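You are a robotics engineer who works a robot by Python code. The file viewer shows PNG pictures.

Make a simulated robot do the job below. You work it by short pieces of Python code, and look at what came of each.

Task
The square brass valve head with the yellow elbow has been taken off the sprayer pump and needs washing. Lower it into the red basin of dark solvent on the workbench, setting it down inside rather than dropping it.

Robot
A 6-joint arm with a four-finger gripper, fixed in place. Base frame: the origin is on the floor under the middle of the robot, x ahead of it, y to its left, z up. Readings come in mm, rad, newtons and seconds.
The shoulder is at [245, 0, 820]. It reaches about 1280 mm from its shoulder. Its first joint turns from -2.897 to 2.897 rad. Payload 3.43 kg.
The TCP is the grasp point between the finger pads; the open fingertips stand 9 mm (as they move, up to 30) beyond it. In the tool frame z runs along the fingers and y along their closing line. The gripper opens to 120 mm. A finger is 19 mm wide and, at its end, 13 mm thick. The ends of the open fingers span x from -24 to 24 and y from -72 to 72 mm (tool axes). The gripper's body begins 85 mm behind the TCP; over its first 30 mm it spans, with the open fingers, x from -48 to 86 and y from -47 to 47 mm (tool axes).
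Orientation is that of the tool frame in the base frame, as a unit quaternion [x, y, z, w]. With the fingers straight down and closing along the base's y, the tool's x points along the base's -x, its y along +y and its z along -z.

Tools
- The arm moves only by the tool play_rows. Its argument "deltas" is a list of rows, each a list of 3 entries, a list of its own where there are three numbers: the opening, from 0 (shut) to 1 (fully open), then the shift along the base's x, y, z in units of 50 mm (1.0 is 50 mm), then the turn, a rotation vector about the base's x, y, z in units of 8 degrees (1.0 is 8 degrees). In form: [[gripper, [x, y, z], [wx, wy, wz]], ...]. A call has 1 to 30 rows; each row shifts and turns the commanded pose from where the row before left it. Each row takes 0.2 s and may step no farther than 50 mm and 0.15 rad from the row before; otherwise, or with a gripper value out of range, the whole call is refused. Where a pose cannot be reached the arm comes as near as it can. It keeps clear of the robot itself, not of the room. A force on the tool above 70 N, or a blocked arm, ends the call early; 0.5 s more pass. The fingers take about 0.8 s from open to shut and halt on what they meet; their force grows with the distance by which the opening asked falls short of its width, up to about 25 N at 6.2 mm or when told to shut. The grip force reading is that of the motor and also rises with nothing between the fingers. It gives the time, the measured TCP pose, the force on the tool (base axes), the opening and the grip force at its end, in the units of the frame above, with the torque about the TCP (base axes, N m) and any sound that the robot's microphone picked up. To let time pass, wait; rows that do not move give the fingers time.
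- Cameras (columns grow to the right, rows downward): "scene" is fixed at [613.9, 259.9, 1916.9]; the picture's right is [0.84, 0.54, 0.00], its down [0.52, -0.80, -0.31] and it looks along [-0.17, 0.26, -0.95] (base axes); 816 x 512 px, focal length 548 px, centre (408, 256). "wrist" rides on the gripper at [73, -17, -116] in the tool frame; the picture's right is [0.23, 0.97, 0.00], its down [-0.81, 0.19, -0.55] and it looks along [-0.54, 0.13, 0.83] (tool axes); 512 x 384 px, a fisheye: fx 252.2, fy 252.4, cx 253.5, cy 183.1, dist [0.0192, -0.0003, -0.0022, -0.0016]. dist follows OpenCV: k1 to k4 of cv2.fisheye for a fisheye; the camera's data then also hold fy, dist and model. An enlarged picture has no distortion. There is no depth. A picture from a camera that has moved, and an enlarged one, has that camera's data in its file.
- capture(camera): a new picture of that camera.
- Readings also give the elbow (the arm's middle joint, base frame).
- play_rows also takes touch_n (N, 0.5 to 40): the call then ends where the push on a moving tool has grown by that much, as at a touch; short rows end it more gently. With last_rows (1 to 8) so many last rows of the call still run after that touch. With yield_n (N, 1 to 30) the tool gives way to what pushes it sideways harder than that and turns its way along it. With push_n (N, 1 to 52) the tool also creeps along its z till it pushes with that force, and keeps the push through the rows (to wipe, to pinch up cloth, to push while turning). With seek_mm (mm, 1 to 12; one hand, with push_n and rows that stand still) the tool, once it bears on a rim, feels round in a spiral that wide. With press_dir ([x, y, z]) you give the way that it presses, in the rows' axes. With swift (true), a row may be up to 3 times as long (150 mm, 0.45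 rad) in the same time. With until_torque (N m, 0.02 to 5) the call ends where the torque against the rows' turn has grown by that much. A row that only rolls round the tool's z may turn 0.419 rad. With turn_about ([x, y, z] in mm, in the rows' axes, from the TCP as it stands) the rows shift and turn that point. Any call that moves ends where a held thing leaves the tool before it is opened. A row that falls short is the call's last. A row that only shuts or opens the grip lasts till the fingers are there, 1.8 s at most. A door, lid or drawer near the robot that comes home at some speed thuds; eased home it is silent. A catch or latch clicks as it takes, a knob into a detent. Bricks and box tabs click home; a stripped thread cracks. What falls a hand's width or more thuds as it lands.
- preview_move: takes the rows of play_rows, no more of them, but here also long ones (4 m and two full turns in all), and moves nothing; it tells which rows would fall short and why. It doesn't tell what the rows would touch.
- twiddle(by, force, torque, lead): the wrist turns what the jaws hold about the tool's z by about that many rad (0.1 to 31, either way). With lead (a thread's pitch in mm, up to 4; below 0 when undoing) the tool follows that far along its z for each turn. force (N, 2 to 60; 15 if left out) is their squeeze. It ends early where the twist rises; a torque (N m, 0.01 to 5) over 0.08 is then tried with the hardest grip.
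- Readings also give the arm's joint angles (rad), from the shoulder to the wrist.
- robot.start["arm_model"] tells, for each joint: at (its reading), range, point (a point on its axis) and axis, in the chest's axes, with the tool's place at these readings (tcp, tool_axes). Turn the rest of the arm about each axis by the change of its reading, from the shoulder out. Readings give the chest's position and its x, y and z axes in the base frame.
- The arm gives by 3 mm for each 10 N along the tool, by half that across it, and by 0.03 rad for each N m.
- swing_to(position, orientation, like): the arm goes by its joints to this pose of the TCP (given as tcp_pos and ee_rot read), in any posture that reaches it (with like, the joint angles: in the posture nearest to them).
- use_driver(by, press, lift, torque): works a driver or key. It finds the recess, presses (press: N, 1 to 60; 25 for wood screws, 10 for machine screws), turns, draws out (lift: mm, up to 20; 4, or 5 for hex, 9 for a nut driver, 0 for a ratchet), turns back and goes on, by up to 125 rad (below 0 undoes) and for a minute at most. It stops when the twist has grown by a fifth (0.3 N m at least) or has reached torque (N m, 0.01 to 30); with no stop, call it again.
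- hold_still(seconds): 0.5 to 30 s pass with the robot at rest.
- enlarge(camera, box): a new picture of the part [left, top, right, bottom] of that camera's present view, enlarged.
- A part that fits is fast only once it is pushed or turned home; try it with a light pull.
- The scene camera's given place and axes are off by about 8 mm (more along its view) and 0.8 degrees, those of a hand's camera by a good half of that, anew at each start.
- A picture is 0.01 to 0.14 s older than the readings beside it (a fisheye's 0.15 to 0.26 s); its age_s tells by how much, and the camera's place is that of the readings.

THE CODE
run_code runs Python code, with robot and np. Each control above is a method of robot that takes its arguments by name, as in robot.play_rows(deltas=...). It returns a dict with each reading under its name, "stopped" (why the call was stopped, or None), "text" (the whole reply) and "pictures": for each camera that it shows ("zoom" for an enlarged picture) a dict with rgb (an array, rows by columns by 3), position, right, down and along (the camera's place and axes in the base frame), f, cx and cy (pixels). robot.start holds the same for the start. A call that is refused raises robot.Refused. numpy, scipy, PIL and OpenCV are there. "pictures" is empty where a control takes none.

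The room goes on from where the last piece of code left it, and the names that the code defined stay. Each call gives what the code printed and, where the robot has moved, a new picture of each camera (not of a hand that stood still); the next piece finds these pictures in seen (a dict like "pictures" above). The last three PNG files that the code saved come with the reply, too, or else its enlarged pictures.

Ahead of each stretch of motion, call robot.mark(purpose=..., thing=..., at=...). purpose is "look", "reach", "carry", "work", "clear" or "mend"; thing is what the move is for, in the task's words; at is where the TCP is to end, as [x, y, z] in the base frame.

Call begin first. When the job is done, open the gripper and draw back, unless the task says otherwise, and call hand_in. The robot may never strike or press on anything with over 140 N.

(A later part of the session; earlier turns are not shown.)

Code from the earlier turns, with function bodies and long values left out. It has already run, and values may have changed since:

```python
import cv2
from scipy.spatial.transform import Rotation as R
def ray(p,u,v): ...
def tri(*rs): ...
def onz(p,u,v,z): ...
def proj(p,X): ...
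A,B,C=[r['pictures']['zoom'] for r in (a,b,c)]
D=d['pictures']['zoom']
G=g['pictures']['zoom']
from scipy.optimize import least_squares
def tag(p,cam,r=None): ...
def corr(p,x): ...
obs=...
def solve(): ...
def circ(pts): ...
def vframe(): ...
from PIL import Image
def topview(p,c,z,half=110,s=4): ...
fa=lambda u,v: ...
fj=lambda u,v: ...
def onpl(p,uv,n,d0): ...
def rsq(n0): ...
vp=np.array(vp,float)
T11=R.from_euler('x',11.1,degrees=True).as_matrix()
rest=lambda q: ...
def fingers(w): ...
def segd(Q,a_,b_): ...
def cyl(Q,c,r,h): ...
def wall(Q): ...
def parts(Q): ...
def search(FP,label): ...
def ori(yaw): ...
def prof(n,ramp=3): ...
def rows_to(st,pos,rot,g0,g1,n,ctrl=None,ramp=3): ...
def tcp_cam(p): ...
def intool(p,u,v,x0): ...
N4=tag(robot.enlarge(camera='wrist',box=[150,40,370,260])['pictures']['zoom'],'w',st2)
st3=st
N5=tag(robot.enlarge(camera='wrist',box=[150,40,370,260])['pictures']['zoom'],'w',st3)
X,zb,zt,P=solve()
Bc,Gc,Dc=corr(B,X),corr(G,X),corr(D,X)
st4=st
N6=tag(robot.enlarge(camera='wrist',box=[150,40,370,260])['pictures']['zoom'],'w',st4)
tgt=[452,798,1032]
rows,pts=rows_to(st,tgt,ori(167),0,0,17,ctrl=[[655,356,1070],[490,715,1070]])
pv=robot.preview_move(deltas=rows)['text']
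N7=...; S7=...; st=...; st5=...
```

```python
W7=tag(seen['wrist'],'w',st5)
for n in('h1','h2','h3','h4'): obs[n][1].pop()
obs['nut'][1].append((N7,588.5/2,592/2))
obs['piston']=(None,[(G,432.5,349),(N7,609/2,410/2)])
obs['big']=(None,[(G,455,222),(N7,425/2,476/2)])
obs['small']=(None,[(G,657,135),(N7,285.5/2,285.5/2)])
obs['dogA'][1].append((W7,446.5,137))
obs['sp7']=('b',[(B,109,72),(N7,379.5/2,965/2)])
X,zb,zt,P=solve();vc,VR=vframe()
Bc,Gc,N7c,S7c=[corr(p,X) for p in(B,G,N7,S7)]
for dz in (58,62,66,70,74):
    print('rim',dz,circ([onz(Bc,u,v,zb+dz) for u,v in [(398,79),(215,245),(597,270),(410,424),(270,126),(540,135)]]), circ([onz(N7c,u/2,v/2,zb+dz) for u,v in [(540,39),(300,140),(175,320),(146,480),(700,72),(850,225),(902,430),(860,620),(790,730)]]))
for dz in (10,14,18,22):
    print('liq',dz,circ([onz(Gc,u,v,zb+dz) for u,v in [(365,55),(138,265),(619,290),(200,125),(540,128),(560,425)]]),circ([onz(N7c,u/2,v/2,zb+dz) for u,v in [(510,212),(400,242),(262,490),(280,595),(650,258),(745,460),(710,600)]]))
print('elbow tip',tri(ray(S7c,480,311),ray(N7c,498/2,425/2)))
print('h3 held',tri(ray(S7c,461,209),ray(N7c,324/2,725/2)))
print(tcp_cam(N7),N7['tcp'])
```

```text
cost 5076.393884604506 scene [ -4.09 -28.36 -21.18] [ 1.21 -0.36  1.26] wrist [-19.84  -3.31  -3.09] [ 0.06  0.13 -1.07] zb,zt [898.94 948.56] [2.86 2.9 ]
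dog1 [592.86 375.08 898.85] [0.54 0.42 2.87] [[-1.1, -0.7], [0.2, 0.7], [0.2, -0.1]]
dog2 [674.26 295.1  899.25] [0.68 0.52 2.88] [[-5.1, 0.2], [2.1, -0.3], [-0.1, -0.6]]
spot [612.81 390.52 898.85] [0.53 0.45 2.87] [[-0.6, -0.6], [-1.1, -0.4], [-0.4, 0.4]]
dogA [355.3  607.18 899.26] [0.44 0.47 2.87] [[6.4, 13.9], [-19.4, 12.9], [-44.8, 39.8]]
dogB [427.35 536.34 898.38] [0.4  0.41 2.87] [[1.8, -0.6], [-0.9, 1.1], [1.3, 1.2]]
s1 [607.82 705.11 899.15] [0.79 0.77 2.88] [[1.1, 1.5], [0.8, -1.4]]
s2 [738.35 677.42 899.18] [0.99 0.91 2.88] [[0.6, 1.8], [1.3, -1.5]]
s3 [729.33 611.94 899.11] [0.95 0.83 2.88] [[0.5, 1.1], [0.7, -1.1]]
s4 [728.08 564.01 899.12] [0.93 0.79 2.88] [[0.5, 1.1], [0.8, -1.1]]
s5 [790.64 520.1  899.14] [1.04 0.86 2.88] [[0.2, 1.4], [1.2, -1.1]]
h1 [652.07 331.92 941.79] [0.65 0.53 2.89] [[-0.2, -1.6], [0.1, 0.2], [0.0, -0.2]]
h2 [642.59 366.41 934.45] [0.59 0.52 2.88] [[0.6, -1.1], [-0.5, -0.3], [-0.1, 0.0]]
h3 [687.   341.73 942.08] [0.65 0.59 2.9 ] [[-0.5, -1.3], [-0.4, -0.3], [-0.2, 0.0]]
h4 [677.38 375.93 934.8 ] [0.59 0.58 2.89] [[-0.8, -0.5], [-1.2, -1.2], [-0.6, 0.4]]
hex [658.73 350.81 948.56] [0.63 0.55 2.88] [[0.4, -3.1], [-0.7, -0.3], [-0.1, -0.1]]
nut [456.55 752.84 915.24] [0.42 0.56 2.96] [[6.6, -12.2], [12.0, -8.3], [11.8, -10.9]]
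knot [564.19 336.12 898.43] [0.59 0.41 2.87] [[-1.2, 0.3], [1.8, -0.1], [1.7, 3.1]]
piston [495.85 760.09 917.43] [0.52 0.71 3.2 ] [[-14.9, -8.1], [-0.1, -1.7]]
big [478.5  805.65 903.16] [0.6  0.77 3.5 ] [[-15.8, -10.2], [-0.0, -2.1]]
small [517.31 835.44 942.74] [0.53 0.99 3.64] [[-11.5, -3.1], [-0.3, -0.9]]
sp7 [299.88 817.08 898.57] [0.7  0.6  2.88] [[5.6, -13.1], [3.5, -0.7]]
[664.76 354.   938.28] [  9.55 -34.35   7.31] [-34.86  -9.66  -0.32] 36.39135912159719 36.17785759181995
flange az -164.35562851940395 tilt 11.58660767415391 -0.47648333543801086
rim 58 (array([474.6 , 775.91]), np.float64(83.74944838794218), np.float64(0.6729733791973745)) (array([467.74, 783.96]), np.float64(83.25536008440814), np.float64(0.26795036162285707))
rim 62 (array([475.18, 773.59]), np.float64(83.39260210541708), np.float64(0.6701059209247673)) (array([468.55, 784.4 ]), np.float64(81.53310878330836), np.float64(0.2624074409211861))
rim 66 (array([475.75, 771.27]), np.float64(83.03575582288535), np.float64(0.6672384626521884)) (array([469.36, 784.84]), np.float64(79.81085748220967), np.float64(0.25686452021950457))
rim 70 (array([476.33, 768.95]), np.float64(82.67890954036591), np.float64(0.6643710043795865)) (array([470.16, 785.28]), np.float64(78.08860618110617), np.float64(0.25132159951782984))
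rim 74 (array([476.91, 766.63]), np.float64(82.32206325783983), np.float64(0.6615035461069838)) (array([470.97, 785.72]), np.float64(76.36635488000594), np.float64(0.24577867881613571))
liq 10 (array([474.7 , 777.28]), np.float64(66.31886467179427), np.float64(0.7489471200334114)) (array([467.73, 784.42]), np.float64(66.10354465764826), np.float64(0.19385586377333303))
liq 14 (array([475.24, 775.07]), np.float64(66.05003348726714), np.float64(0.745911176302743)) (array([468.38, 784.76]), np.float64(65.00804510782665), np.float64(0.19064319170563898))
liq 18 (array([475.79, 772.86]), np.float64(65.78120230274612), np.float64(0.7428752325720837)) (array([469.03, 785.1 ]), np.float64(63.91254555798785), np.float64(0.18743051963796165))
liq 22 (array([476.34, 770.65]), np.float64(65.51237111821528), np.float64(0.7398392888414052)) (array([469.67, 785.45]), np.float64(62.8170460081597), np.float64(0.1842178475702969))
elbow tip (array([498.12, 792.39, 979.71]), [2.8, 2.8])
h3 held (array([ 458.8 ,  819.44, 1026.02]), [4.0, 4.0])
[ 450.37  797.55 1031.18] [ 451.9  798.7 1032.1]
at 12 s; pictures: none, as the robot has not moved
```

```python
obs['dogB'][1].append(obs['dogA'][1].pop())
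X,zb,zt,P=solve();vc,VR=vframe()
Bc,Gc,N7c,S7c=[corr(p,X) for p in(B,G,N7,S7)]
for dz in (58,62,66,70,74):
    print('rim',dz,circ([onz(Bc,u,v,zb+dz) for u,v in [(398,79),(215,245),(597,270),(410,424),(270,126),(540,135)]]), circ([onz(N7c,u/2,v/2,zb+dz) for u,v in [(540,39),(300,140),(175,320),(146,480),(700,72),(850,225),(902,430),(860,620),(790,730)]]))
for dz in (10,14,18,22):
    print('liq',dz,circ([onz(Gc,u,v,zb+dz) for u,v in [(365,55),(138,265),(619,290),(200,125),(540,128),(560,425)]]),circ([onz(N7c,u/2,v/2,zb+dz) for u,v in [(510,212),(400,242),(262,490),(280,595),(650,258),(745,460),(710,600)]]))
print('elbow tip',tri(ray(S7c,480,311),ray(N7c,498/2,425/2)))
print('h3 held',tri(ray(S7c,461,209),ray(N7c,324/2,725/2)))
print(tcp_cam(N7),N7['tcp'])
```

```text
cost 16.768070313413016 scene [-2.95 -5.06  8.23] [-0.79 -0.02  0.13] wrist [-8.99 -0.48  1.16] [ 0.27  0.26 -0.38] zb,zt [881.17 932.13] [2.87 2.9 ]
dog1 [590.29 368.77 881.26] [0.52 0.43 2.87] [[-0.0, -1.0], [0.4, -0.0], [0.1, -0.3]]
dog2 [674.62 283.92 881.15] [0.64 0.53 2.88] [[-1.4, 1.4], [-0.4, -0.1], [-0.2, 0.2]]
spot [611.33 384.64 881.2 ] [0.51 0.46 2.87] [[0.6, -1.8], [-0.4, -0.3], [-0.2, -0.1]]
dogA [336.25 621.23 881.17] [0.49 0.56 2.88] [[-0.1, 0.2], [0.1, 0.0]]
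dogB [421.14 537.76 881.23] [0.38 0.4  2.87] [[0.7, -0.4], [0.5, 0.5], [0.7, -0.7], [-0.2, 0.2]]
s1 [611.07 707.8  881.19] [0.81 0.76 2.88] [[0.2, -0.0], [-0.1, -0.2]]
s2 [745.35 677.1  881.19] [1.   0.89 2.88] [[0.2, 0.0], [-0.0, -0.2]]
s3 [735.21 610.21 881.16] [0.95 0.82 2.88] [[0.1, -0.3], [-0.2, 0.0]]
s4 [733.28 561.04 881.18] [0.93 0.79 2.88] [[0.0, 0.0], [0.0, -0.1]]
s5 [797.47 514.79 881.18] [1.03 0.86 2.88] [[-0.0, 0.2], [0.2, -0.0]]
h1 [651.47 323.22 925.04] [0.61 0.54 2.89] [[-0.9, 1.0], [-0.5, -0.4], [-0.3, 0.2]]
h2 [641.97 359.45 917.87] [0.56 0.52 2.88] [[0.1, -0.2], [-0.1, -0.1], [-0.0, 0.0]]
h3 [688.5  333.16 924.81] [0.61 0.6  2.9 ] [[0.4, 0.7], [-0.0, -0.1], [0.0, 0.1]]
h4 [678.72 369.11 917.84] [0.56 0.59 2.89] [[0.3, -0.4], [-0.1, -0.1], [-0.0, 0.0]]
hex [658.68 343.06 932.13] [0.59 0.56 2.89] [[-0.6, -1.0], [-0.4, -0.2], [-0.1, -0.0]]
nut [458.48 753.12 901.54] [0.43 0.53 2.96] [[-0.7, 0.0], [0.0, 0.0], [-0.0, -0.0]]
knot [559.92 328.48 880.93] [0.56 0.42 2.87] [[0.2, 1.6], [0.9, 0.1], [0.7, 1.3]]
piston [505.45 756.65 918.66] [0.54 0.69 3.22] [[1.1, 0.6], [0.0, 0.1]]
big [488.82 801.5  903.8 ] [0.63 0.75 3.57] [[-1.2, -0.7], [0.0, -0.1]]
small [527.36 829.01 949.81] [0.54 0.99 3.75] [[-0.9, -0.2], [-0.0, -0.1]]
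sp7 [299.74 819.04 881.19] [0.73 0.61 2.88] [[-0.3, 0.5], [-0.2, -0.0]]
[665.17 346.23 921.39] [  9.64 -36.09   7.07] [-36.89  -9.8    0.13] 38.016635896956146 38.167373886887106
flange az -165.08667044847624 tilt 10.71163352721521 0.20438523349586207
rim 58 (array([476.66, 784.11]), np.float64(85.55115462713219), np.float64(0.23126369862944718)) (array([475.49, 778.54]), np.float64(88.93161772370667), np.float64(0.27989250788800785))
rim 62 (array([477.21, 781.96]), np.float64(85.2040767981714), np.float64(0.23032547046893906)) (array([476.28, 778.96]), np.float64(87.21207999721477), np.float64(0.27448064494214447))
rim 66 (array([477.75, 779.82]), np.float64(84.85699896921128), np.float64(0.22938724230839108)) (array([477.08, 779.37]), np.float64(85.49254227071897), np.float64(0.2690687819961929))
rim 70 (array([478.3 , 777.67]), np.float64(84.5099211402449), np.float64(0.2284490141478507)) (array([477.88, 779.79]), np.float64(83.77300454423084), np.float64(0.2636569190503281))
rim 74 (array([478.84, 775.52]), np.float64(84.16284331129644), np.float64(0.22751078598731056)) (array([478.67, 780.2 ]), np.float64(82.05346681774162), np.float64(0.25824505610441206))
liq 10 (array([477.05, 782.66]), np.float64(68.02784892357585), np.float64(0.7638608720244991)) (array([476.07, 779.42]), np.float64(69.73329250688158), np.float64(0.2118550168226311))
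liq 14 (array([477.57, 780.62]), np.float64(67.76467474279384), np.float64(0.7609057813902296)) (array([476.71, 779.74]), np.float64(68.6388932391618), np.float64(0.20853014907383222))
liq 18 (array([478.08, 778.58]), np.float64(67.5015005620129), np.float64(0.7579506907559225)) (array([477.35, 780.06]), np.float64(67.54449397144906), np.float64(0.20520528132502816))
liq 22 (array([478.6 , 776.53]), np.float64(67.23832638123729), np.float64(0.7549956001217314)) (array([477.98, 780.38]), np.float64(66.4500947037279), np.float64(0.20188041357624983))
elbow tip (array([506.72, 788.41, 985.6 ]), [0.4, 0.4])
h3 held (array([ 469.1 ,  815.72, 1030.82]), [0.0, 0.0])
[ 450.37  797.55 1031.18] [ 451.9  798.7 1032.1]
at 12 s; pictures: none, as the robot has not moved
```

```python
bc=np.array([477.3,779.6,zb])
mp=[((19.05,19.05,0),N7c,(554/2,776/2)),((19.05,-19.05,0),N7c,(489/2,930/2)),((-19.05,19.05,0),N7c,(324/2,725/2)),((-19.05,-19.05,0),N7c,(294/2,893/2)),((-19.05,19.05,0),S7c,(461,209))]
def rs(v): return np.concatenate([proj(p,R.from_rotvec(v[3:]).apply(m_)+v[:3])-uv for m_,p,uv in mp])
s=least_squares(rs,np.r_[447,801,1027,(R.from_euler('z',347-90,degrees=True)*R.from_matrix(T11)).as_rotvec()]);hv=s.x
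print(s.cost,hv[:3],R.from_rotvec(hv[3:]).as_euler('ZYX',degrees=True),hv[:3]-bc)
HR=R.from_rotvec(hv[3:])
def inval(p,u,v,ax,val):
    o,d=ray(p,u,v);o=HR.inv().apply(o-hv[:3]);d=HR.inv().apply(d);return o+d*(val-o[ax])/d[ax]
print('bottom holes',inval(N7c,345/2,638/2,1,19.05),inval(N7c,543/2,684/2,1,19.05),'bottom edge',inval(N7c,380/2,590/2,1,26))
print('tip',HR.inv().apply(np.array([506.72,788.41,985.6])-hv[:3]))
print('finger tips',rest(inval(N7c,306/2,615/2,0,-26)),rest(inval(N7c,647/2,699/2,0,37.5)))
print('knuckles',rest(inval(N7c,136/2,650/2,1,28)),rest(inval(N7c,816/2,805/2,1,28)))
for z in(16.5,20,24): print('cap',z,onz(Gc,415,265,zb+z)-bc,onz(Gc,383,275,zb+z)-bc,onz(Gc,441,270,zb+z)-bc)
print('capbase',onz(Gc,373,285,zb+10)-bc)
print('nut',[np.round(onz(Gc,u,v,zb+20.4)-bc,1)[:2].tolist() for u,v in[(260,264),(304,272),(318,310),(286,341),(243,333),(228,295)]])
ims=[]
for p,sc in((N7c,2),(S7c,2)):
    im=cv2.resize(p['rgb'],None,fx=sc,fy=sc)
    for q in HR.apply(vp)+hv[:3]: cv2.circle(im,tuple(int(t) for t in proj(p,q)*sc),2,(0,255,0),-1)
    ims.append(im)
Image.fromarray(np.hstack([ims[0][300:1000,150:850],ims[1][250:950,500:1200]])).save('ov.png')
```

```text
1.8166473376876877 [ 445.96  801.9  1025.12] [-102.81    0.93   10.92] [-31.34  22.3  143.95]
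bottom holes [-18.51  19.05 -28.26] [ 18.9   19.05 -28.39] bottom edge [-14.    26.   -35.54]
tip [  0.33  53.63 -50.6 ]
finger tips [-26.    26.32  15.46] [37.5  27.03 19.94]
knuckles [-45.59  26.51  50.62] [57.73 26.36 51.39]
cap 16.5 [ 8.41  7.39 16.5 ] [ 2.39 -0.19 16.5 ] [15.35 10.01 16.5 ]
cap 20 [ 8.83  5.58 20.  ] [ 2.84 -1.98 20.  ] [15.75  8.19 20.  ]
cap 24 [ 9.32  3.51 24.  ] [ 3.35 -4.02 24.  ] [16.21  6.11 24.  ]
capbase [ 0.75 -1.12 10.  ]
nut [[-27.9, -18.0], [-16.2, -13.4], [-7.0, -21.4], [-9.6, -34.5], [-21.0, -38.9], [-30.5, -31.1]]
at 12 s; pictures: ov.png
```

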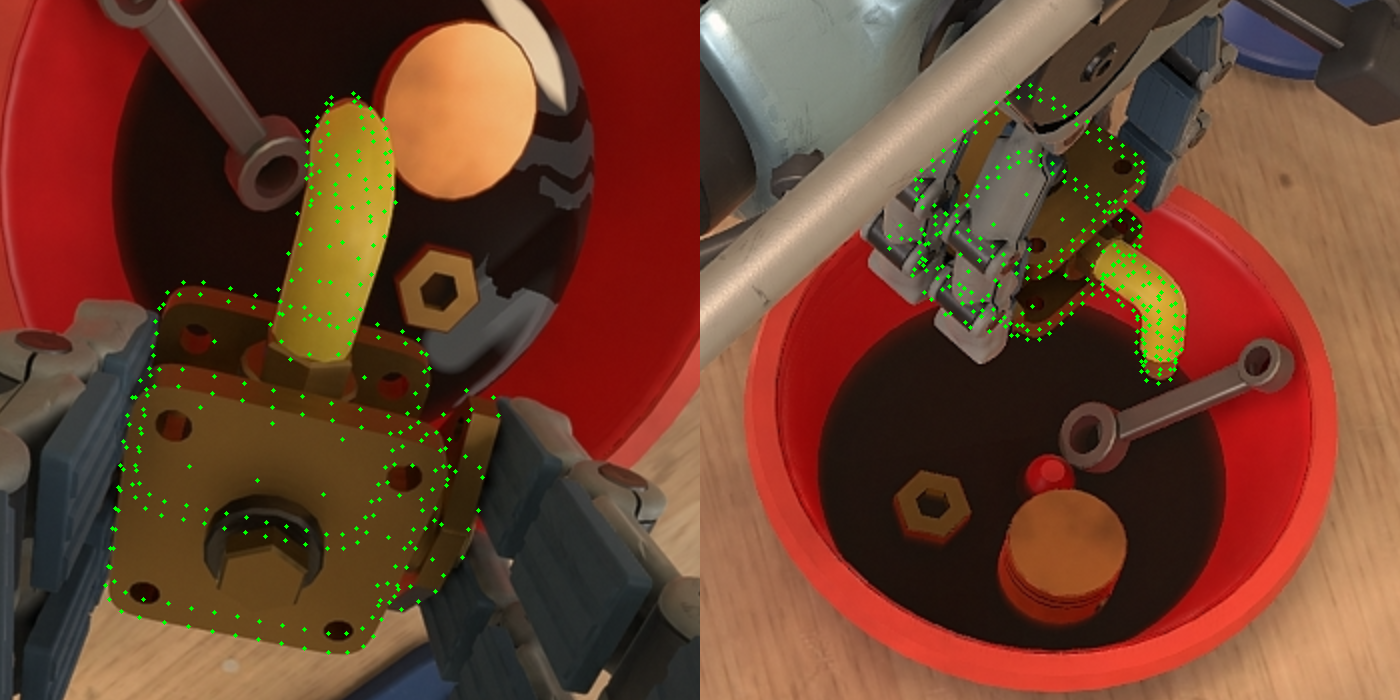

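```python
def fingers(w):
    return np.array([[x,s*(w/2+t),z] for x in(-23,-14,-5,5,14,23) for s in(1,-1) for t,z in((0,0),(6,0),(12,2),(13,12),(18,22),(20.5,29),(20,33),(19,45),(21,60),(0,15))],float)
def wall(Q):
    r=np.linalg.norm(Q[...,:2],axis=-1);h=Q[...,2]
    return np.where(h<68,(67.9+(h-16.5)*.335-r)*.945,np.maximum(85-r,h-68))
big=P['big']-bc;small=P['small']-bc;ra=(small-big)/np.linalg.norm(small-big);rn=np.array([0,0,1.])-ra*ra[2];rn/=np.linalg.norm(rn)
def ring(Q,c,r,t):
    q=Q-(c-rn*t/2);z=q@rn;dr=np.linalg.norm(q-z[...,None]*rn,axis=-1)-r;dz=abs(z)-t/2
    return np.where((dr>0)&(dz>0),np.hypot(dr,dz),np.maximum(dr,dz))
def partl(Q): return np.array([cyl(Q,(-18.8,-26.5),12.3,20.4),cyl(Q,(9.5,1.5),9,25),ring(Q,big,11,12),cyl(Q,(28.2,-23),19,37.5),segd(Q,big-6*rn,small-6*rn)-5.5])
VP2=rest(vp*np.array([.985,.985,1]))
def evalp(FP,az,lean,roll,sh):
    Rr=R.from_euler('ZXY',[az-90,-lean,roll],degrees=True).as_matrix()
    V=VP2@Rr.T;dz=3-V[:,2].min()
    Q=V[None]+sh[:,None]+[0,0,dz];Fq=(FP@Rr.T)[None]+sh[:,None]+[0,0,dz]
    return np.vstack([wall(Q).min(1),wall(Fq).min(1),partl(Fq).min((0,2)),partl(Q).min(2)])
gx,gy=np.meshgrid(np.arange(-42,-18,1.),np.arange(8,34,1.));sh=np.c_[gx.ravel(),gy.ravel(),np.zeros(gx.size)]
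FP=fingers(63+5)@R.from_euler('z',90,degrees=True).as_matrix().T+[5.75,3.5,19]
for lean in(0,4):
  out=[]
  for az in range(325,366,3):
    cs=evalp(FP,az,lean,0,sh);c=cs.min(0);k=c.argmax();out.append((round(float(c[k]),1),az,sh[k,:2],cs[:,k]))
  print('lean',lean,'[wallV wallF partF nut cap big piston rod]')
  for o in out:print('  ',o)
```

```text
lean 0 [wallV wallF partF nut cap big piston rod]
   (-5.3, 325, array([-20.,  31.]), array([ 0.77, -5.32,  2.24,  5.57,  0.23, -5.09, -5.3 , -3.95]))
   (-4.6, 328, array([-21.,  29.]), array([ 1.78, -4.35,  2.24,  3.3 , -0.38, -4.59, -4.52, -3.25]))
   (-4.5, 331, array([-22.,  28.]), array([ 1.87, -4.36,  2.24,  2.15, -0.56, -4.45, -2.64, -2.39]))
   (-4.0, 334, array([-29.,  24.]), array([ 1.41, -3.7 ,  2.24,  0.16, -1.72, -2.66, -3.99,  2.77]))
   (-3.2, 337, array([-28.,  22.]), array([ 3.  , -2.43,  2.24,  0.08,  0.04, -3.06, -3.17,  2.  ]))
   (-2.3, 340, array([-29.,  20.]), array([ 3.44, -1.96,  2.24,  0.08,  0.06, -2.26, -2.14,  3.2 ]))
   (-1.6, 343, array([-30.,  18.]), array([ 3.76, -1.58,  2.24, -1.36, -0.01, -1.4 , -1.23,  4.52]))
   (-2.1, 346, array([-33.,  15.]), array([ 3.24, -1.62,  2.24, -2.1 , -1.72,  1.09, -0.93,  7.72]))
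   (-2.7, 349, array([-35.,  13.]), array([ 2.47, -2.19,  2.24, -2.68, -2.55,  3.5 ,  0.33, 10.15]))
   (-3.0, 352, array([-27.,  19.]), array([ 3.75, -3.01,  2.24, -2.84, -2.3 , -1.67,  8.34,  4.36]))
   (-3.2, 355, array([-27.,  18.]), array([ 4.11, -2.81,  2.24, -3.14, -3.24, -0.85, 10.44,  4.64]))
   (-3.8, 358, array([-29.,  17.]), array([ 3.06, -3.78,  2.24, -3.73, -2.04, -1.01, 11.56,  3.21]))
   (-4.5, 361, array([-28.,  18.]), array([ 2.88, -4.45,  2.24, -4.14, -3.62, -1.24,  9.28,  0.7 ]))
   (-4.9, 364, array([-28.,  18.]), array([ 2.66, -4.92,  2.24, -4.2 , -4.79, -1.6 ,  8.05, -1.71]))
lean 4 [wallV wallF partF nut cap big piston rod]
   (-4.3, 325, array([-28.,  31.]), array([-0.54, -4.22,  4.31,  8.21, -3.45, -3.97, -4.34,  1.55]))
   (-4.0, 328, array([-30.,  29.]), array([-0.33, -3.9 ,  4.27,  6.57, -3.95, -2.46, -3.75,  3.06]))
   (-3.6, 331, array([-31.,  27.]), array([ 0.22, -3.39,  4.27,  4.6 , -3.57, -1.67, -3.37,  3.9 ]))
   (-2.8, 334, array([-29.,  26.]), array([ 1.51, -2.73,  4.27,  2.7 , -0.77, -2.8 , -2.33,  2.71]))
   (-2.2, 337, array([-32.,  23.]), array([ 1.64, -2.18,  4.27,  2.52, -2.09, -0.67, -2.19,  5.  ]))
   (-1.4, 340, array([-31.,  21.]), array([ 3.18, -0.96,  4.27,  2.13, -0.65, -1.27, -1.38,  4.34]))
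   (-0.7, 343, array([-32.,  19.]), array([ 3.46, -0.65,  4.27,  0.17, -0.65, -0.16, -0.27,  5.58]))
   (-1.2, 346, array([-33.,  18.]), array([ 2.96, -1.23,  4.27, -1.03, -0.47,  0.7 ,  1.74,  7.22]))
   (-1.9, 349, array([-28.,  21.]), array([ 3.72, -1.88,  4.27, -1.33, -0.94, -1.9 ,  7.16,  4.13]))
   (-2.0, 352, array([-28.,  20.]), array([ 4.08, -1.72,  4.27, -1.96, -1.93, -1.66,  9.23,  4.3 ]))
   (-2.3, 355, array([-29.,  19.]), array([ 3.76, -2.1 ,  4.49, -2.33, -1.79, -0.46, 11.27,  4.67]))
   (-2.5, 358, array([-29.,  18.]), array([ 4.1 , -1.94,  4.9 , -2.4 , -2.48, -0.88, 10.1 ,  3.14]))
   (-2.4, 361, array([-30.,  17.]), array([ 3.71, -2.39,  4.9 , -2.4 , -2.03, -1.28,  9.41,  0.96]))
   (-3.3, 364, array([-31.,  16.]), array([ 3.26, -2.9 ,  4.9 , -3.19, -2.14, -3.32,  8.84, -1.3 ]))
at 12 s; pictures: none, as the robot has not moved
```

```python
az,lean,shf=344.5,2,np.array([-31,18.3,0])
print(evalp(FP,az,lean,0,shf[None]).ravel())
Rr=R.from_euler('ZXY',[az-90,-lean,0],degrees=True);dz=3-Rr.apply(VP2)[:,2].min()
top_goal=bc+shf+[0,0,dz]+Rr.apply([0,0,40.3])
Rt=Rr*R.from_euler('z',-(347.2-90),degrees=True)*ori(167)
dR=Rt*R.from_quat(st['ee_rot']).inv()
off=hv[:3]-tcp_cam(N7)
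tcp_goal_cam=top_goal-dR.apply(off)
delta=tcp_goal_cam-tcp_cam(N7);print(top_goal,delta,Rt.as_matrix()[:,2],np.degrees(dR.as_rotvec()))
fin=np.array(st['tcp_pos'])+delta
tgt=fin+[0,0,42]
rows,pts=rows_to(st,tgt,Rt,0,0,6,ramp=2)
robot.mark(purpose='carry',thing='square brass valve head with the yellow elbow',at=fin.tolist())
st=robot.play_rows(deltas=rows);st6=st;print(st['text'])
N8=tag(robot.enlarge(camera='wrist',box=[130,0,410,250])['pictures']['zoom'],'w',st6)
N8c=corr(N8,X)
Image.fromarray(N8['rgb']).resize((1024,1024),Image.LANCZOS).save('n8.png')
S8=tag(robot.enlarge(camera='scene',box=[440,95,560,210])['pictures']['zoom'],'s')
Image.fromarray(S8['rgb']).save('s8.png')
for n in('nut','piston','big','small'):print(n,2*proj(N8c,P[n]))
print(tcp_goal_cam-tcp_cam(N8))
```

```text
[ 3.49 -1.38  3.27 -1.37  0.36 -0.79  0.41  5.5 ]
[447.66 797.52 927.05] [  1.69  -4.63 -98.25] [-0.03  0.01 -1.  ] [ 0.38  1.96 -2.73]
time_s: 13.7
tcp_pos: [454.7, 793.7, 974.3]
ee_rot: [0.99, -0.139, -0.014, -0.001]
contact_force: [0.7, 0.0, -2.8]
torque: [-0.03, 0.0, -0.01]
grip_width: 62.7
grasp_force: 25.2
joint angles: [-1.304, 0.593, 0.0, 1.604, 0.028, 1.571, -1.559]
elbow: [321.0, 269.9, 1234.0]
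joints allow a turn about the tool's z of: [4.538, -1.396]
chest position: [243.8, -0.2, 819.5]
chest axes: [[1.0, 0.0001, 0.0002], [-0.0001, 1.0, -0.0004], [-0.0002, 0.0004, 1.0]]
nut [585.76 555.44]
piston [602.67 370.96]
big [408.22 448.23]
small [218.83 258.45]
[  0.68  -0.61 -41.99]
at 14 s; pictures: scene, wrist, n8.png, s8.png
```

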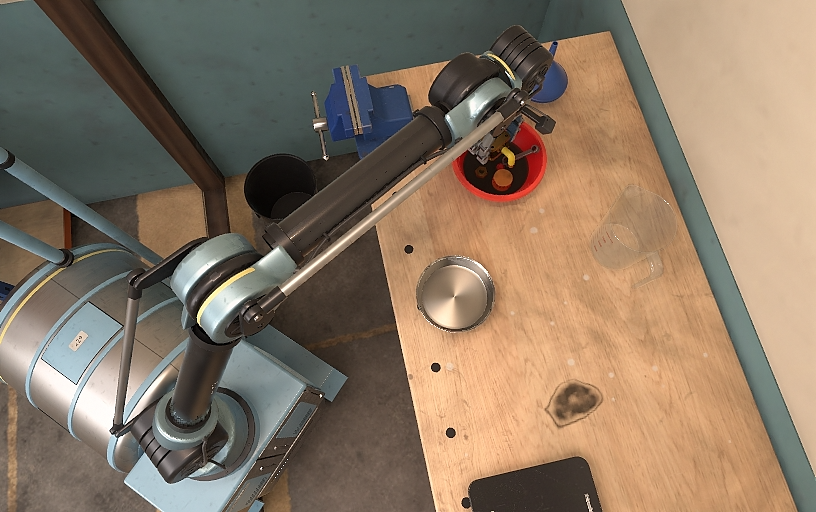

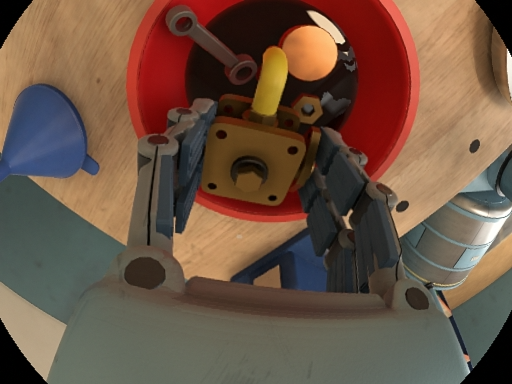

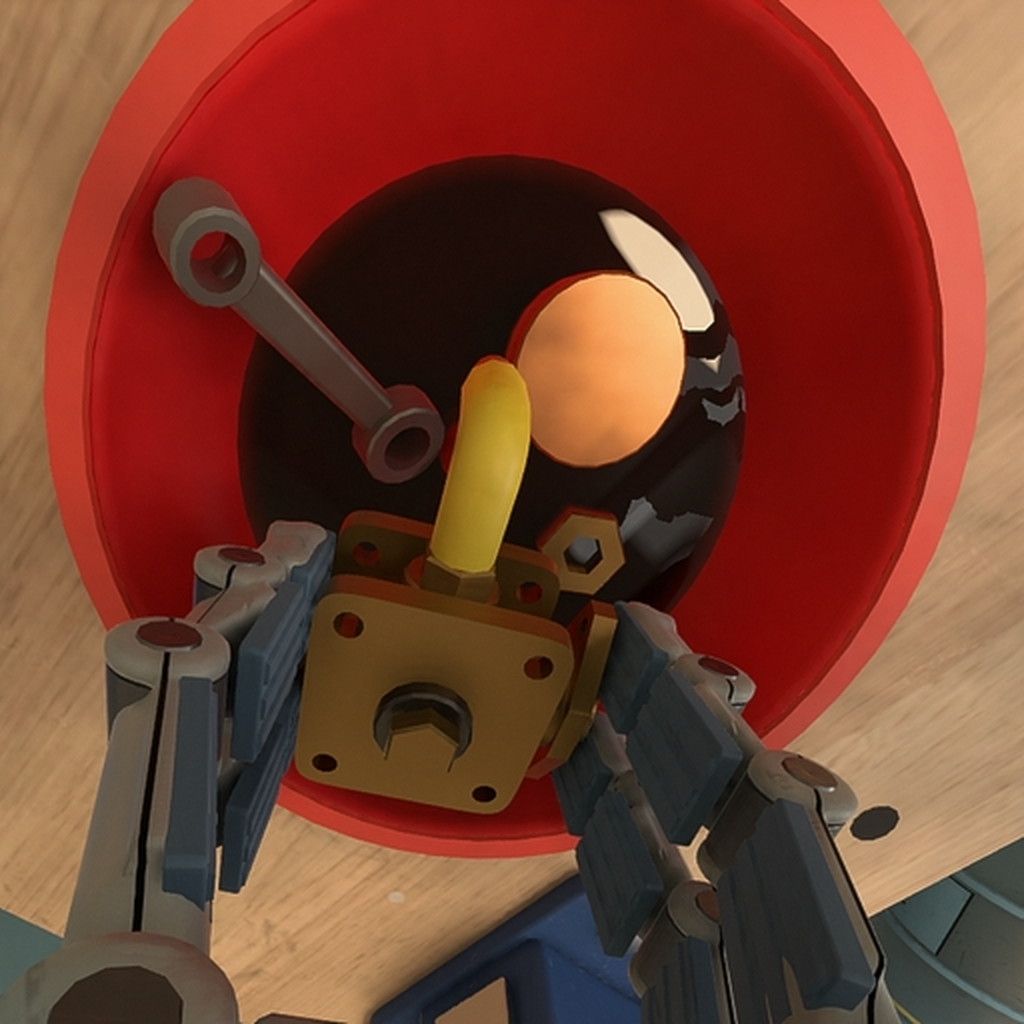

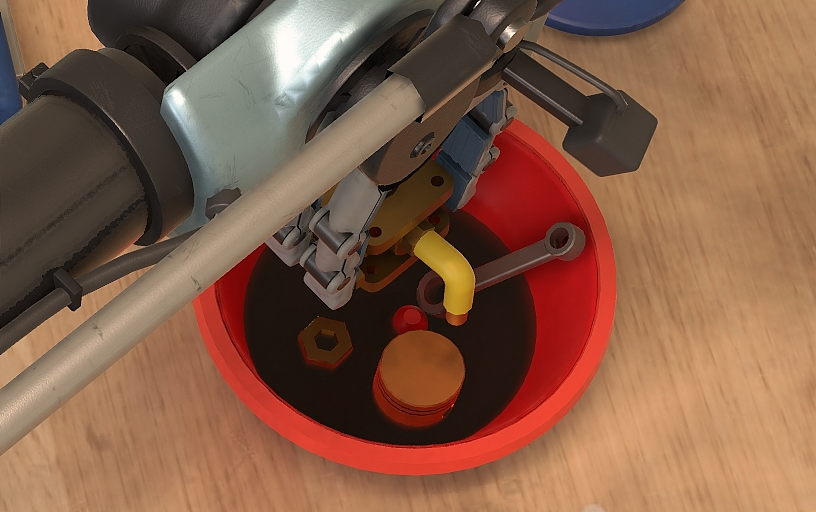

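```python
rows=[[0,[1.0/50,-0.1/50,-4/50],[0,0,0]]]+[[0,[0,0,-4/50],[0,0,0]]]*6+[[0,[0,0,-3/50],[0,0,0]]]*2+[[0,[0,0,-1.5/50],[0,0,0]]]*8
robot.mark(purpose='carry',thing='square brass valve head with the yellow elbow',at=fin.tolist())
st=robot.play_rows(deltas=rows,touch_n=2.5);st7=st;print(st['text'])
def look(st,nm):
    N=tag(robot.enlarge(camera='wrist',box=[110,0,430,280])['pictures']['zoom'],'w',st)
    Image.fromarray(N['rgb']).resize((1024,1024),Image.LANCZOS).save('n'+nm+'.png')
    S=tag(robot.enlarge(camera='scene',box=[440,95,560,210])['pictures']['zoom'],'s')
    Image.fromarray(S['rgb']).save('s'+nm+'.png')
    for n in('nut','piston','big','small'):print(n,2*proj(corr(N,X),P[n]))
    print('to goal',tcp_goal_cam-tcp_cam(N))
    return N,S
N9,S9=look(st,'9')
```

```text
time_s: 15.6
tcp_pos: [454.5, 794.5, 954.2]
ee_rot: [0.99, -0.139, -0.014, -0.001]
contact_force: [-0.5, 0.3, -3.1]
torque: [0.02, 0.01, 0.0]
grip_width: 62.3
grasp_force: 24.7
joint angles: [-1.304, 0.597, 0.0, 1.648, 0.028, 1.571, -1.559]
elbow: [318.5, 270.7, 1231.6]
joints allow a turn about the tool's z of: [4.538, -1.396]
chest position: [243.8, -0.2, 819.5]
chest axes: [[1.0, 0.0001, 0.0002], [-0.0001, 1.0, -0.0004], [-0.0002, 0.0004, 1.0]]
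stopped in row 7: the force on the tool changed by as much as was asked; the commanded pose now lies on the row's line, as far along as the tool got
nut [576.74 545.75]
piston [596.68 383.25]
big [416.   450.79]
small [233.63 281.63]
to goal [ -1.72  -1.31 -21.89]
at 16 s; pictures: scene, wrist, n9.png, s9.png
```

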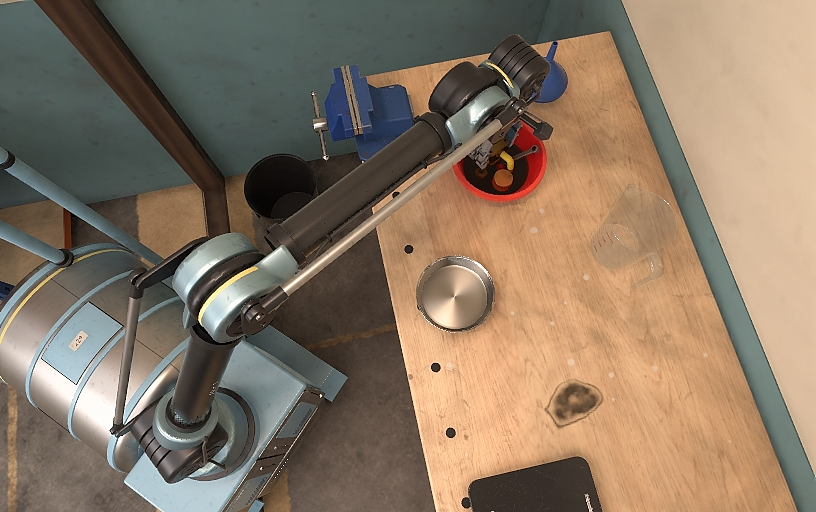

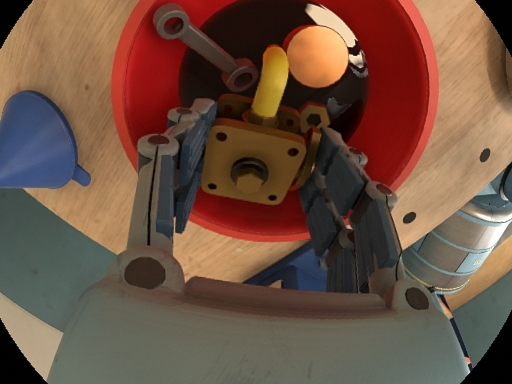

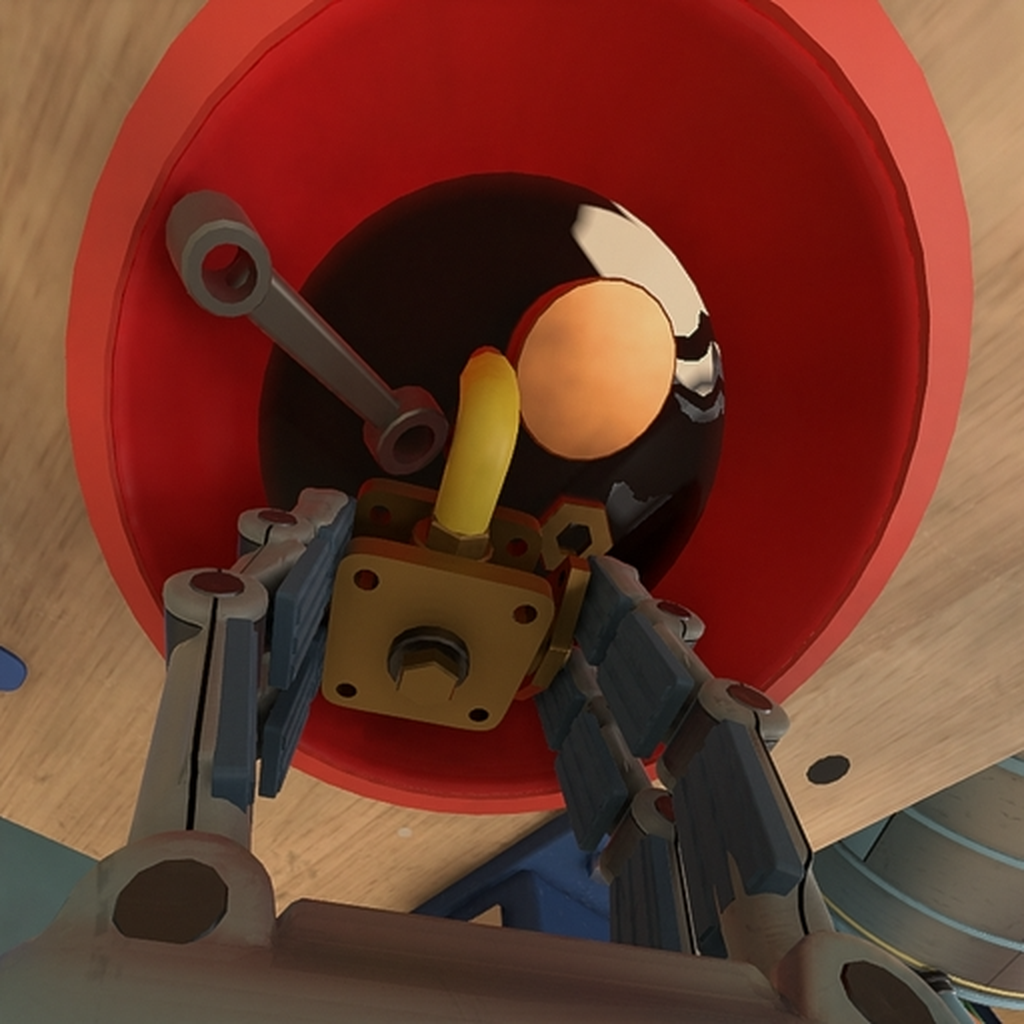

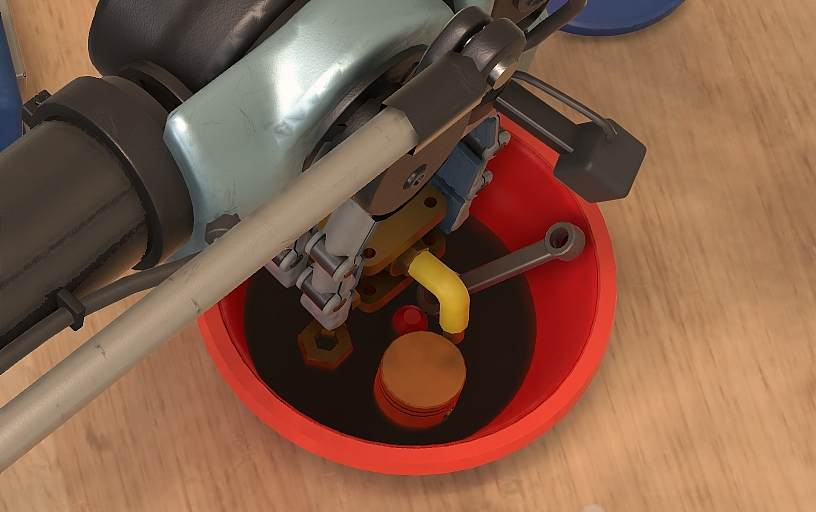

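```python
Z1=tag(robot.enlarge(camera='wrist',box=[215,15,355,150])['pictures']['zoom'],'w',st)
Image.fromarray(Z1['rgb']).resize((1024,1024),Image.LANCZOS).save('z1.png')
G2=tag(robot.enlarge(camera='scene',box=[455,130,545,200])['pictures']['zoom'],'s')
df=np.clip(128+2*(G2['rgb'].astype(int)-G['rgb'].astype(int)),0,255).astype(np.uint8)
Image.fromarray(np.vstack([G2['rgb'],df])).save('df.png')
Z2=tag(robot.enlarge(camera='wrist',box=[150,40,370,260])['pictures']['zoom'],'w',st)
Image.fromarray(Z2['rgb']).resize((1024,1024),Image.LANCZOS).save('z2.png')
```

```text
at 16 s; pictures: z1.png, df.png, z2.png
```

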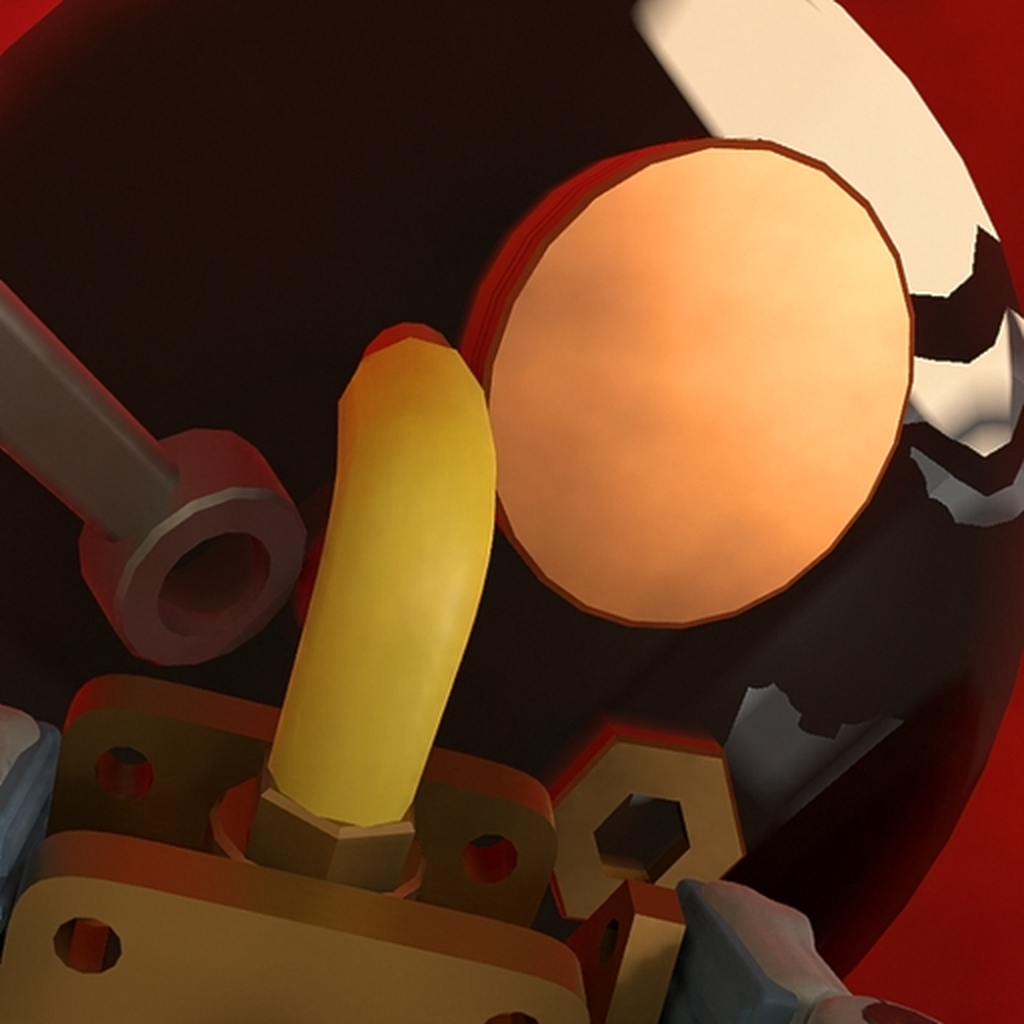

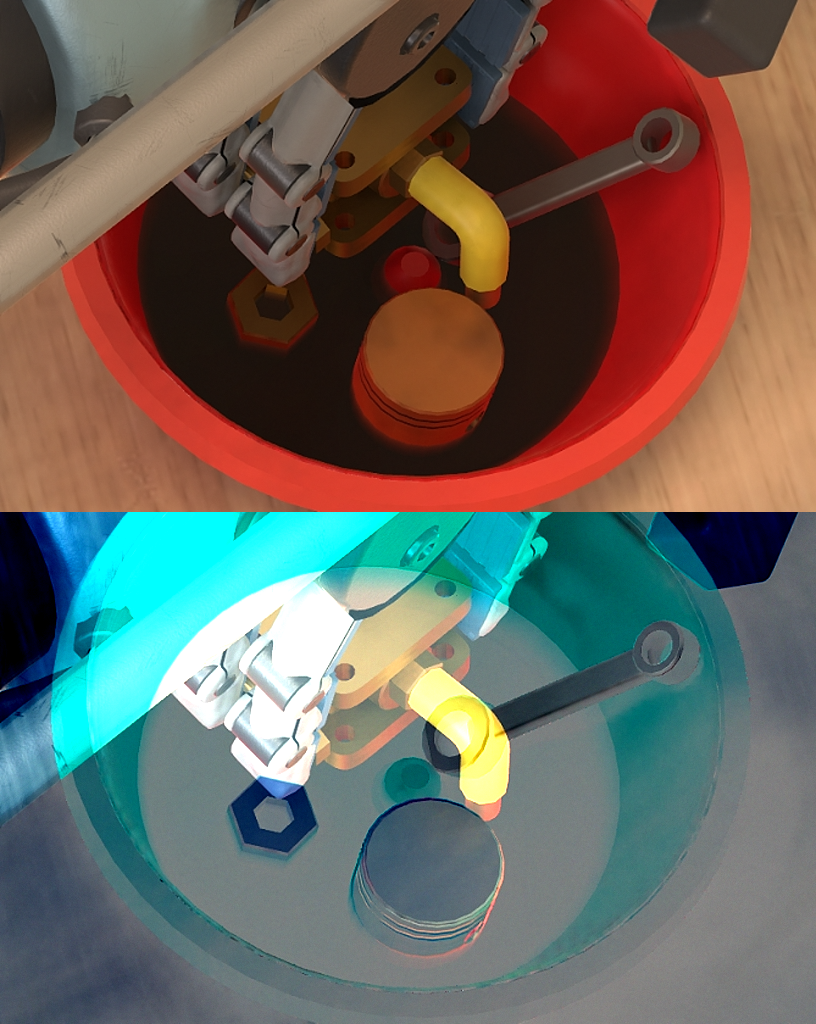

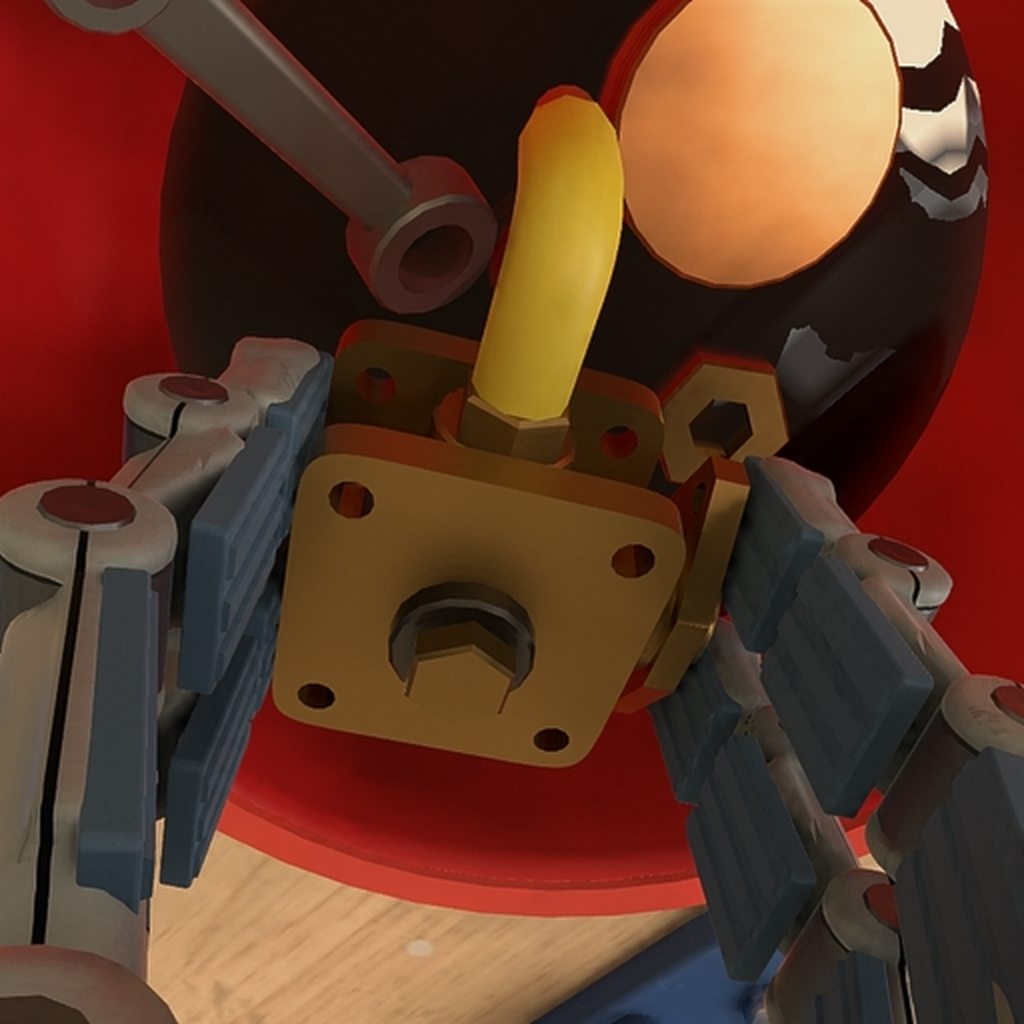

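```python
Z1c,Z2c,N9c,G2c=[corr(p,X) for p in(Z1,Z2,N9,G2)]
def shifted(p,t): q=dict(p);q['position']=p['position']+t;return q
ob=[(P['nut'],Z1c,(642/2,836/2)),(P['big'],Z1c,(214/2,584/2)),(P['small'],N9c,(227/2,272/2)),(P['sp7'],Z2c,(420/2,947/2)),(P['dogA'],N9c,(828/2,769/2))]
s=least_squares(lambda t:np.concatenate([(proj(shifted(p,t),q)-uv)/p['f']*500 for q,p,uv in ob]),np.zeros(3));tc=s.x;print('cam shift',tc,s.fun)
Z1c,Z2c,N9c=[shifted(p,tc) for p in(Z1c,Z2c,N9c)]
mp=[((19.05,19.05,0),Z2c,(633/2,561/2)),((19.05,-19.05,0),Z2c,(551.5/2,739.5/2)),((-19.05,19.05,0),Z2c,(351.5/2,499.5/2)),((-19.05,-19.05,0),Z2c,(316/2,695/2)),((-19.05,19.05,0),G2c,(445,76)),((19.05,19.05,0),G2c,(345,159))]
s=least_squares(rs,hv-[0,0,75,0,0,0]);hv=s.x;HR=R.from_rotvec(hv[3:])
print(s.fun,hv[:3]-bc,HR.as_euler('ZYX',degrees=True))
for n,w,g_ in[('bh3',(376/2,384/2),(441,139)),('bh1',(620/2,441/2),(343,221))]:
    x,er=tri(ray(Z2c,*w),ray(G2c,*g_));print(n,HR.inv().apply(x-hv[:3]),er,x-bc)
print('lower edge',[np.round(inval(Z1c,u/2,v/2,2,-35.5),1).tolist() for u,v in[(75,695),(110,675),(270,710),(500,762),(535,778),(550,800)]])
print('upper edge',[np.round(inval(Z1c,u/2,v/2,2,-29.5),1).tolist() for u,v in[(66,728),(105,703),(270,738),(500,792),(540,810),(556,845),(545,900)]])
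print('piston',onz(G2c,434.5,350.5,P['piston'][2])-bc)
print('bigend near',[np.round(onz(Z1c,165/2,665/2,zb+z)-bc,1) for z in(14,16)])
print('cap left',[np.round(onz(Z1c,294/2,595/2,zb+z)-bc,1) for z in(16,20,24)], onz(Z1c,303/2,520/2,zb+10)-bc)
for z in(20,24,28,32): print('cap',z,onz(G2c,415,265,zb+z)-bc,circ([onz(G2c,u,v,zb+z-3) for u,v in[(384,270),(393,252),(412,246),(432,252),(441,270)]])[0]-bc[:2])
im=topview(Z1c,bc[:2],zb+18,half=60,s=8)
for q in HR.apply(vp*np.array([.985,.985,1]))+hv[:3]-bc:
    if q[2]<50: cv2.circle(im,(int((q[0]+60)*8),int((60-q[1])*8)),3,(0,255,0) if q[2]<42 else (0,160,255),-1)
im2=topview(Gc,bc[:2],zb+20.4,half=60,s=8)
for q in HR.apply(vp*np.array([.985,.985,1]))+hv[:3]-bc:
    if q[2]<50: cv2.circle(im2,(int((q[0]+60)*8),int((60-q[1])*8)),3,(0,255,0) if q[2]<42 else (0,160,255),-1)
Image.fromarray(im2).save('tv.png')
```

```text
cam shift [-1.58 -0.82  0.81] [-0.08  1.14 -0.66  0.07  1.   -1.16  0.02 -0.01 -1.46  1.29]
[ 0.89  0.11  0.8   0.27 -1.85 -0.6  -0.3  -0.34  0.28 -0.44 -1.34  0.53] [-29.39  18.53  68.63] [-105.73    0.31   12.19]
bh3 [-19.03  17.86 -29.48] [0.2, 0.2] [-1.4  30.55 43.7 ]
bh1 [ 18.76  17.99 -29.44] [0.2, 0.2] [-11.53  -5.85  43.55]
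lower edge [[-25.2, 21.5, -35.5], [-22.1, 24.5, -35.5], [-6.1, 24.9, -35.5], [17.6, 25.3, -35.5], [21.6, 24.5, -35.5], [24.0, 22.6, -35.5]]
upper edge [[-25.2, 21.3, -29.5], [-21.9, 24.8, -29.5], [-5.9, 25.2, -29.5], [17.3, 25.4, -29.5], [21.7, 24.5, -29.5], [24.7, 21.2, -29.5], [25.9, 14.7, -29.5]]
piston [ 28.48 -23.04  37.49]
bigend near [array([ 1.4, 28.3, 14. ]), array([ 1.9, 28.2, 16. ])]
cap left [array([ 8.7, 13.4, 16. ]), array([ 9.6, 13.4, 20. ]), array([10.4, 13.3, 24. ])] [15.25 12.16 10.  ]
cap 20 [ 8.83  5.58 20.  ] [8.96 5.09]
cap 24 [ 9.32  3.51 24.  ] [9.44 3.03]
cap 28 [ 9.81  1.43 28.  ] [9.93 0.96]
cap 32 [10.3  -0.64 32.  ] [10.41 -1.1 ]
at 16 s; pictures: tv.png
```

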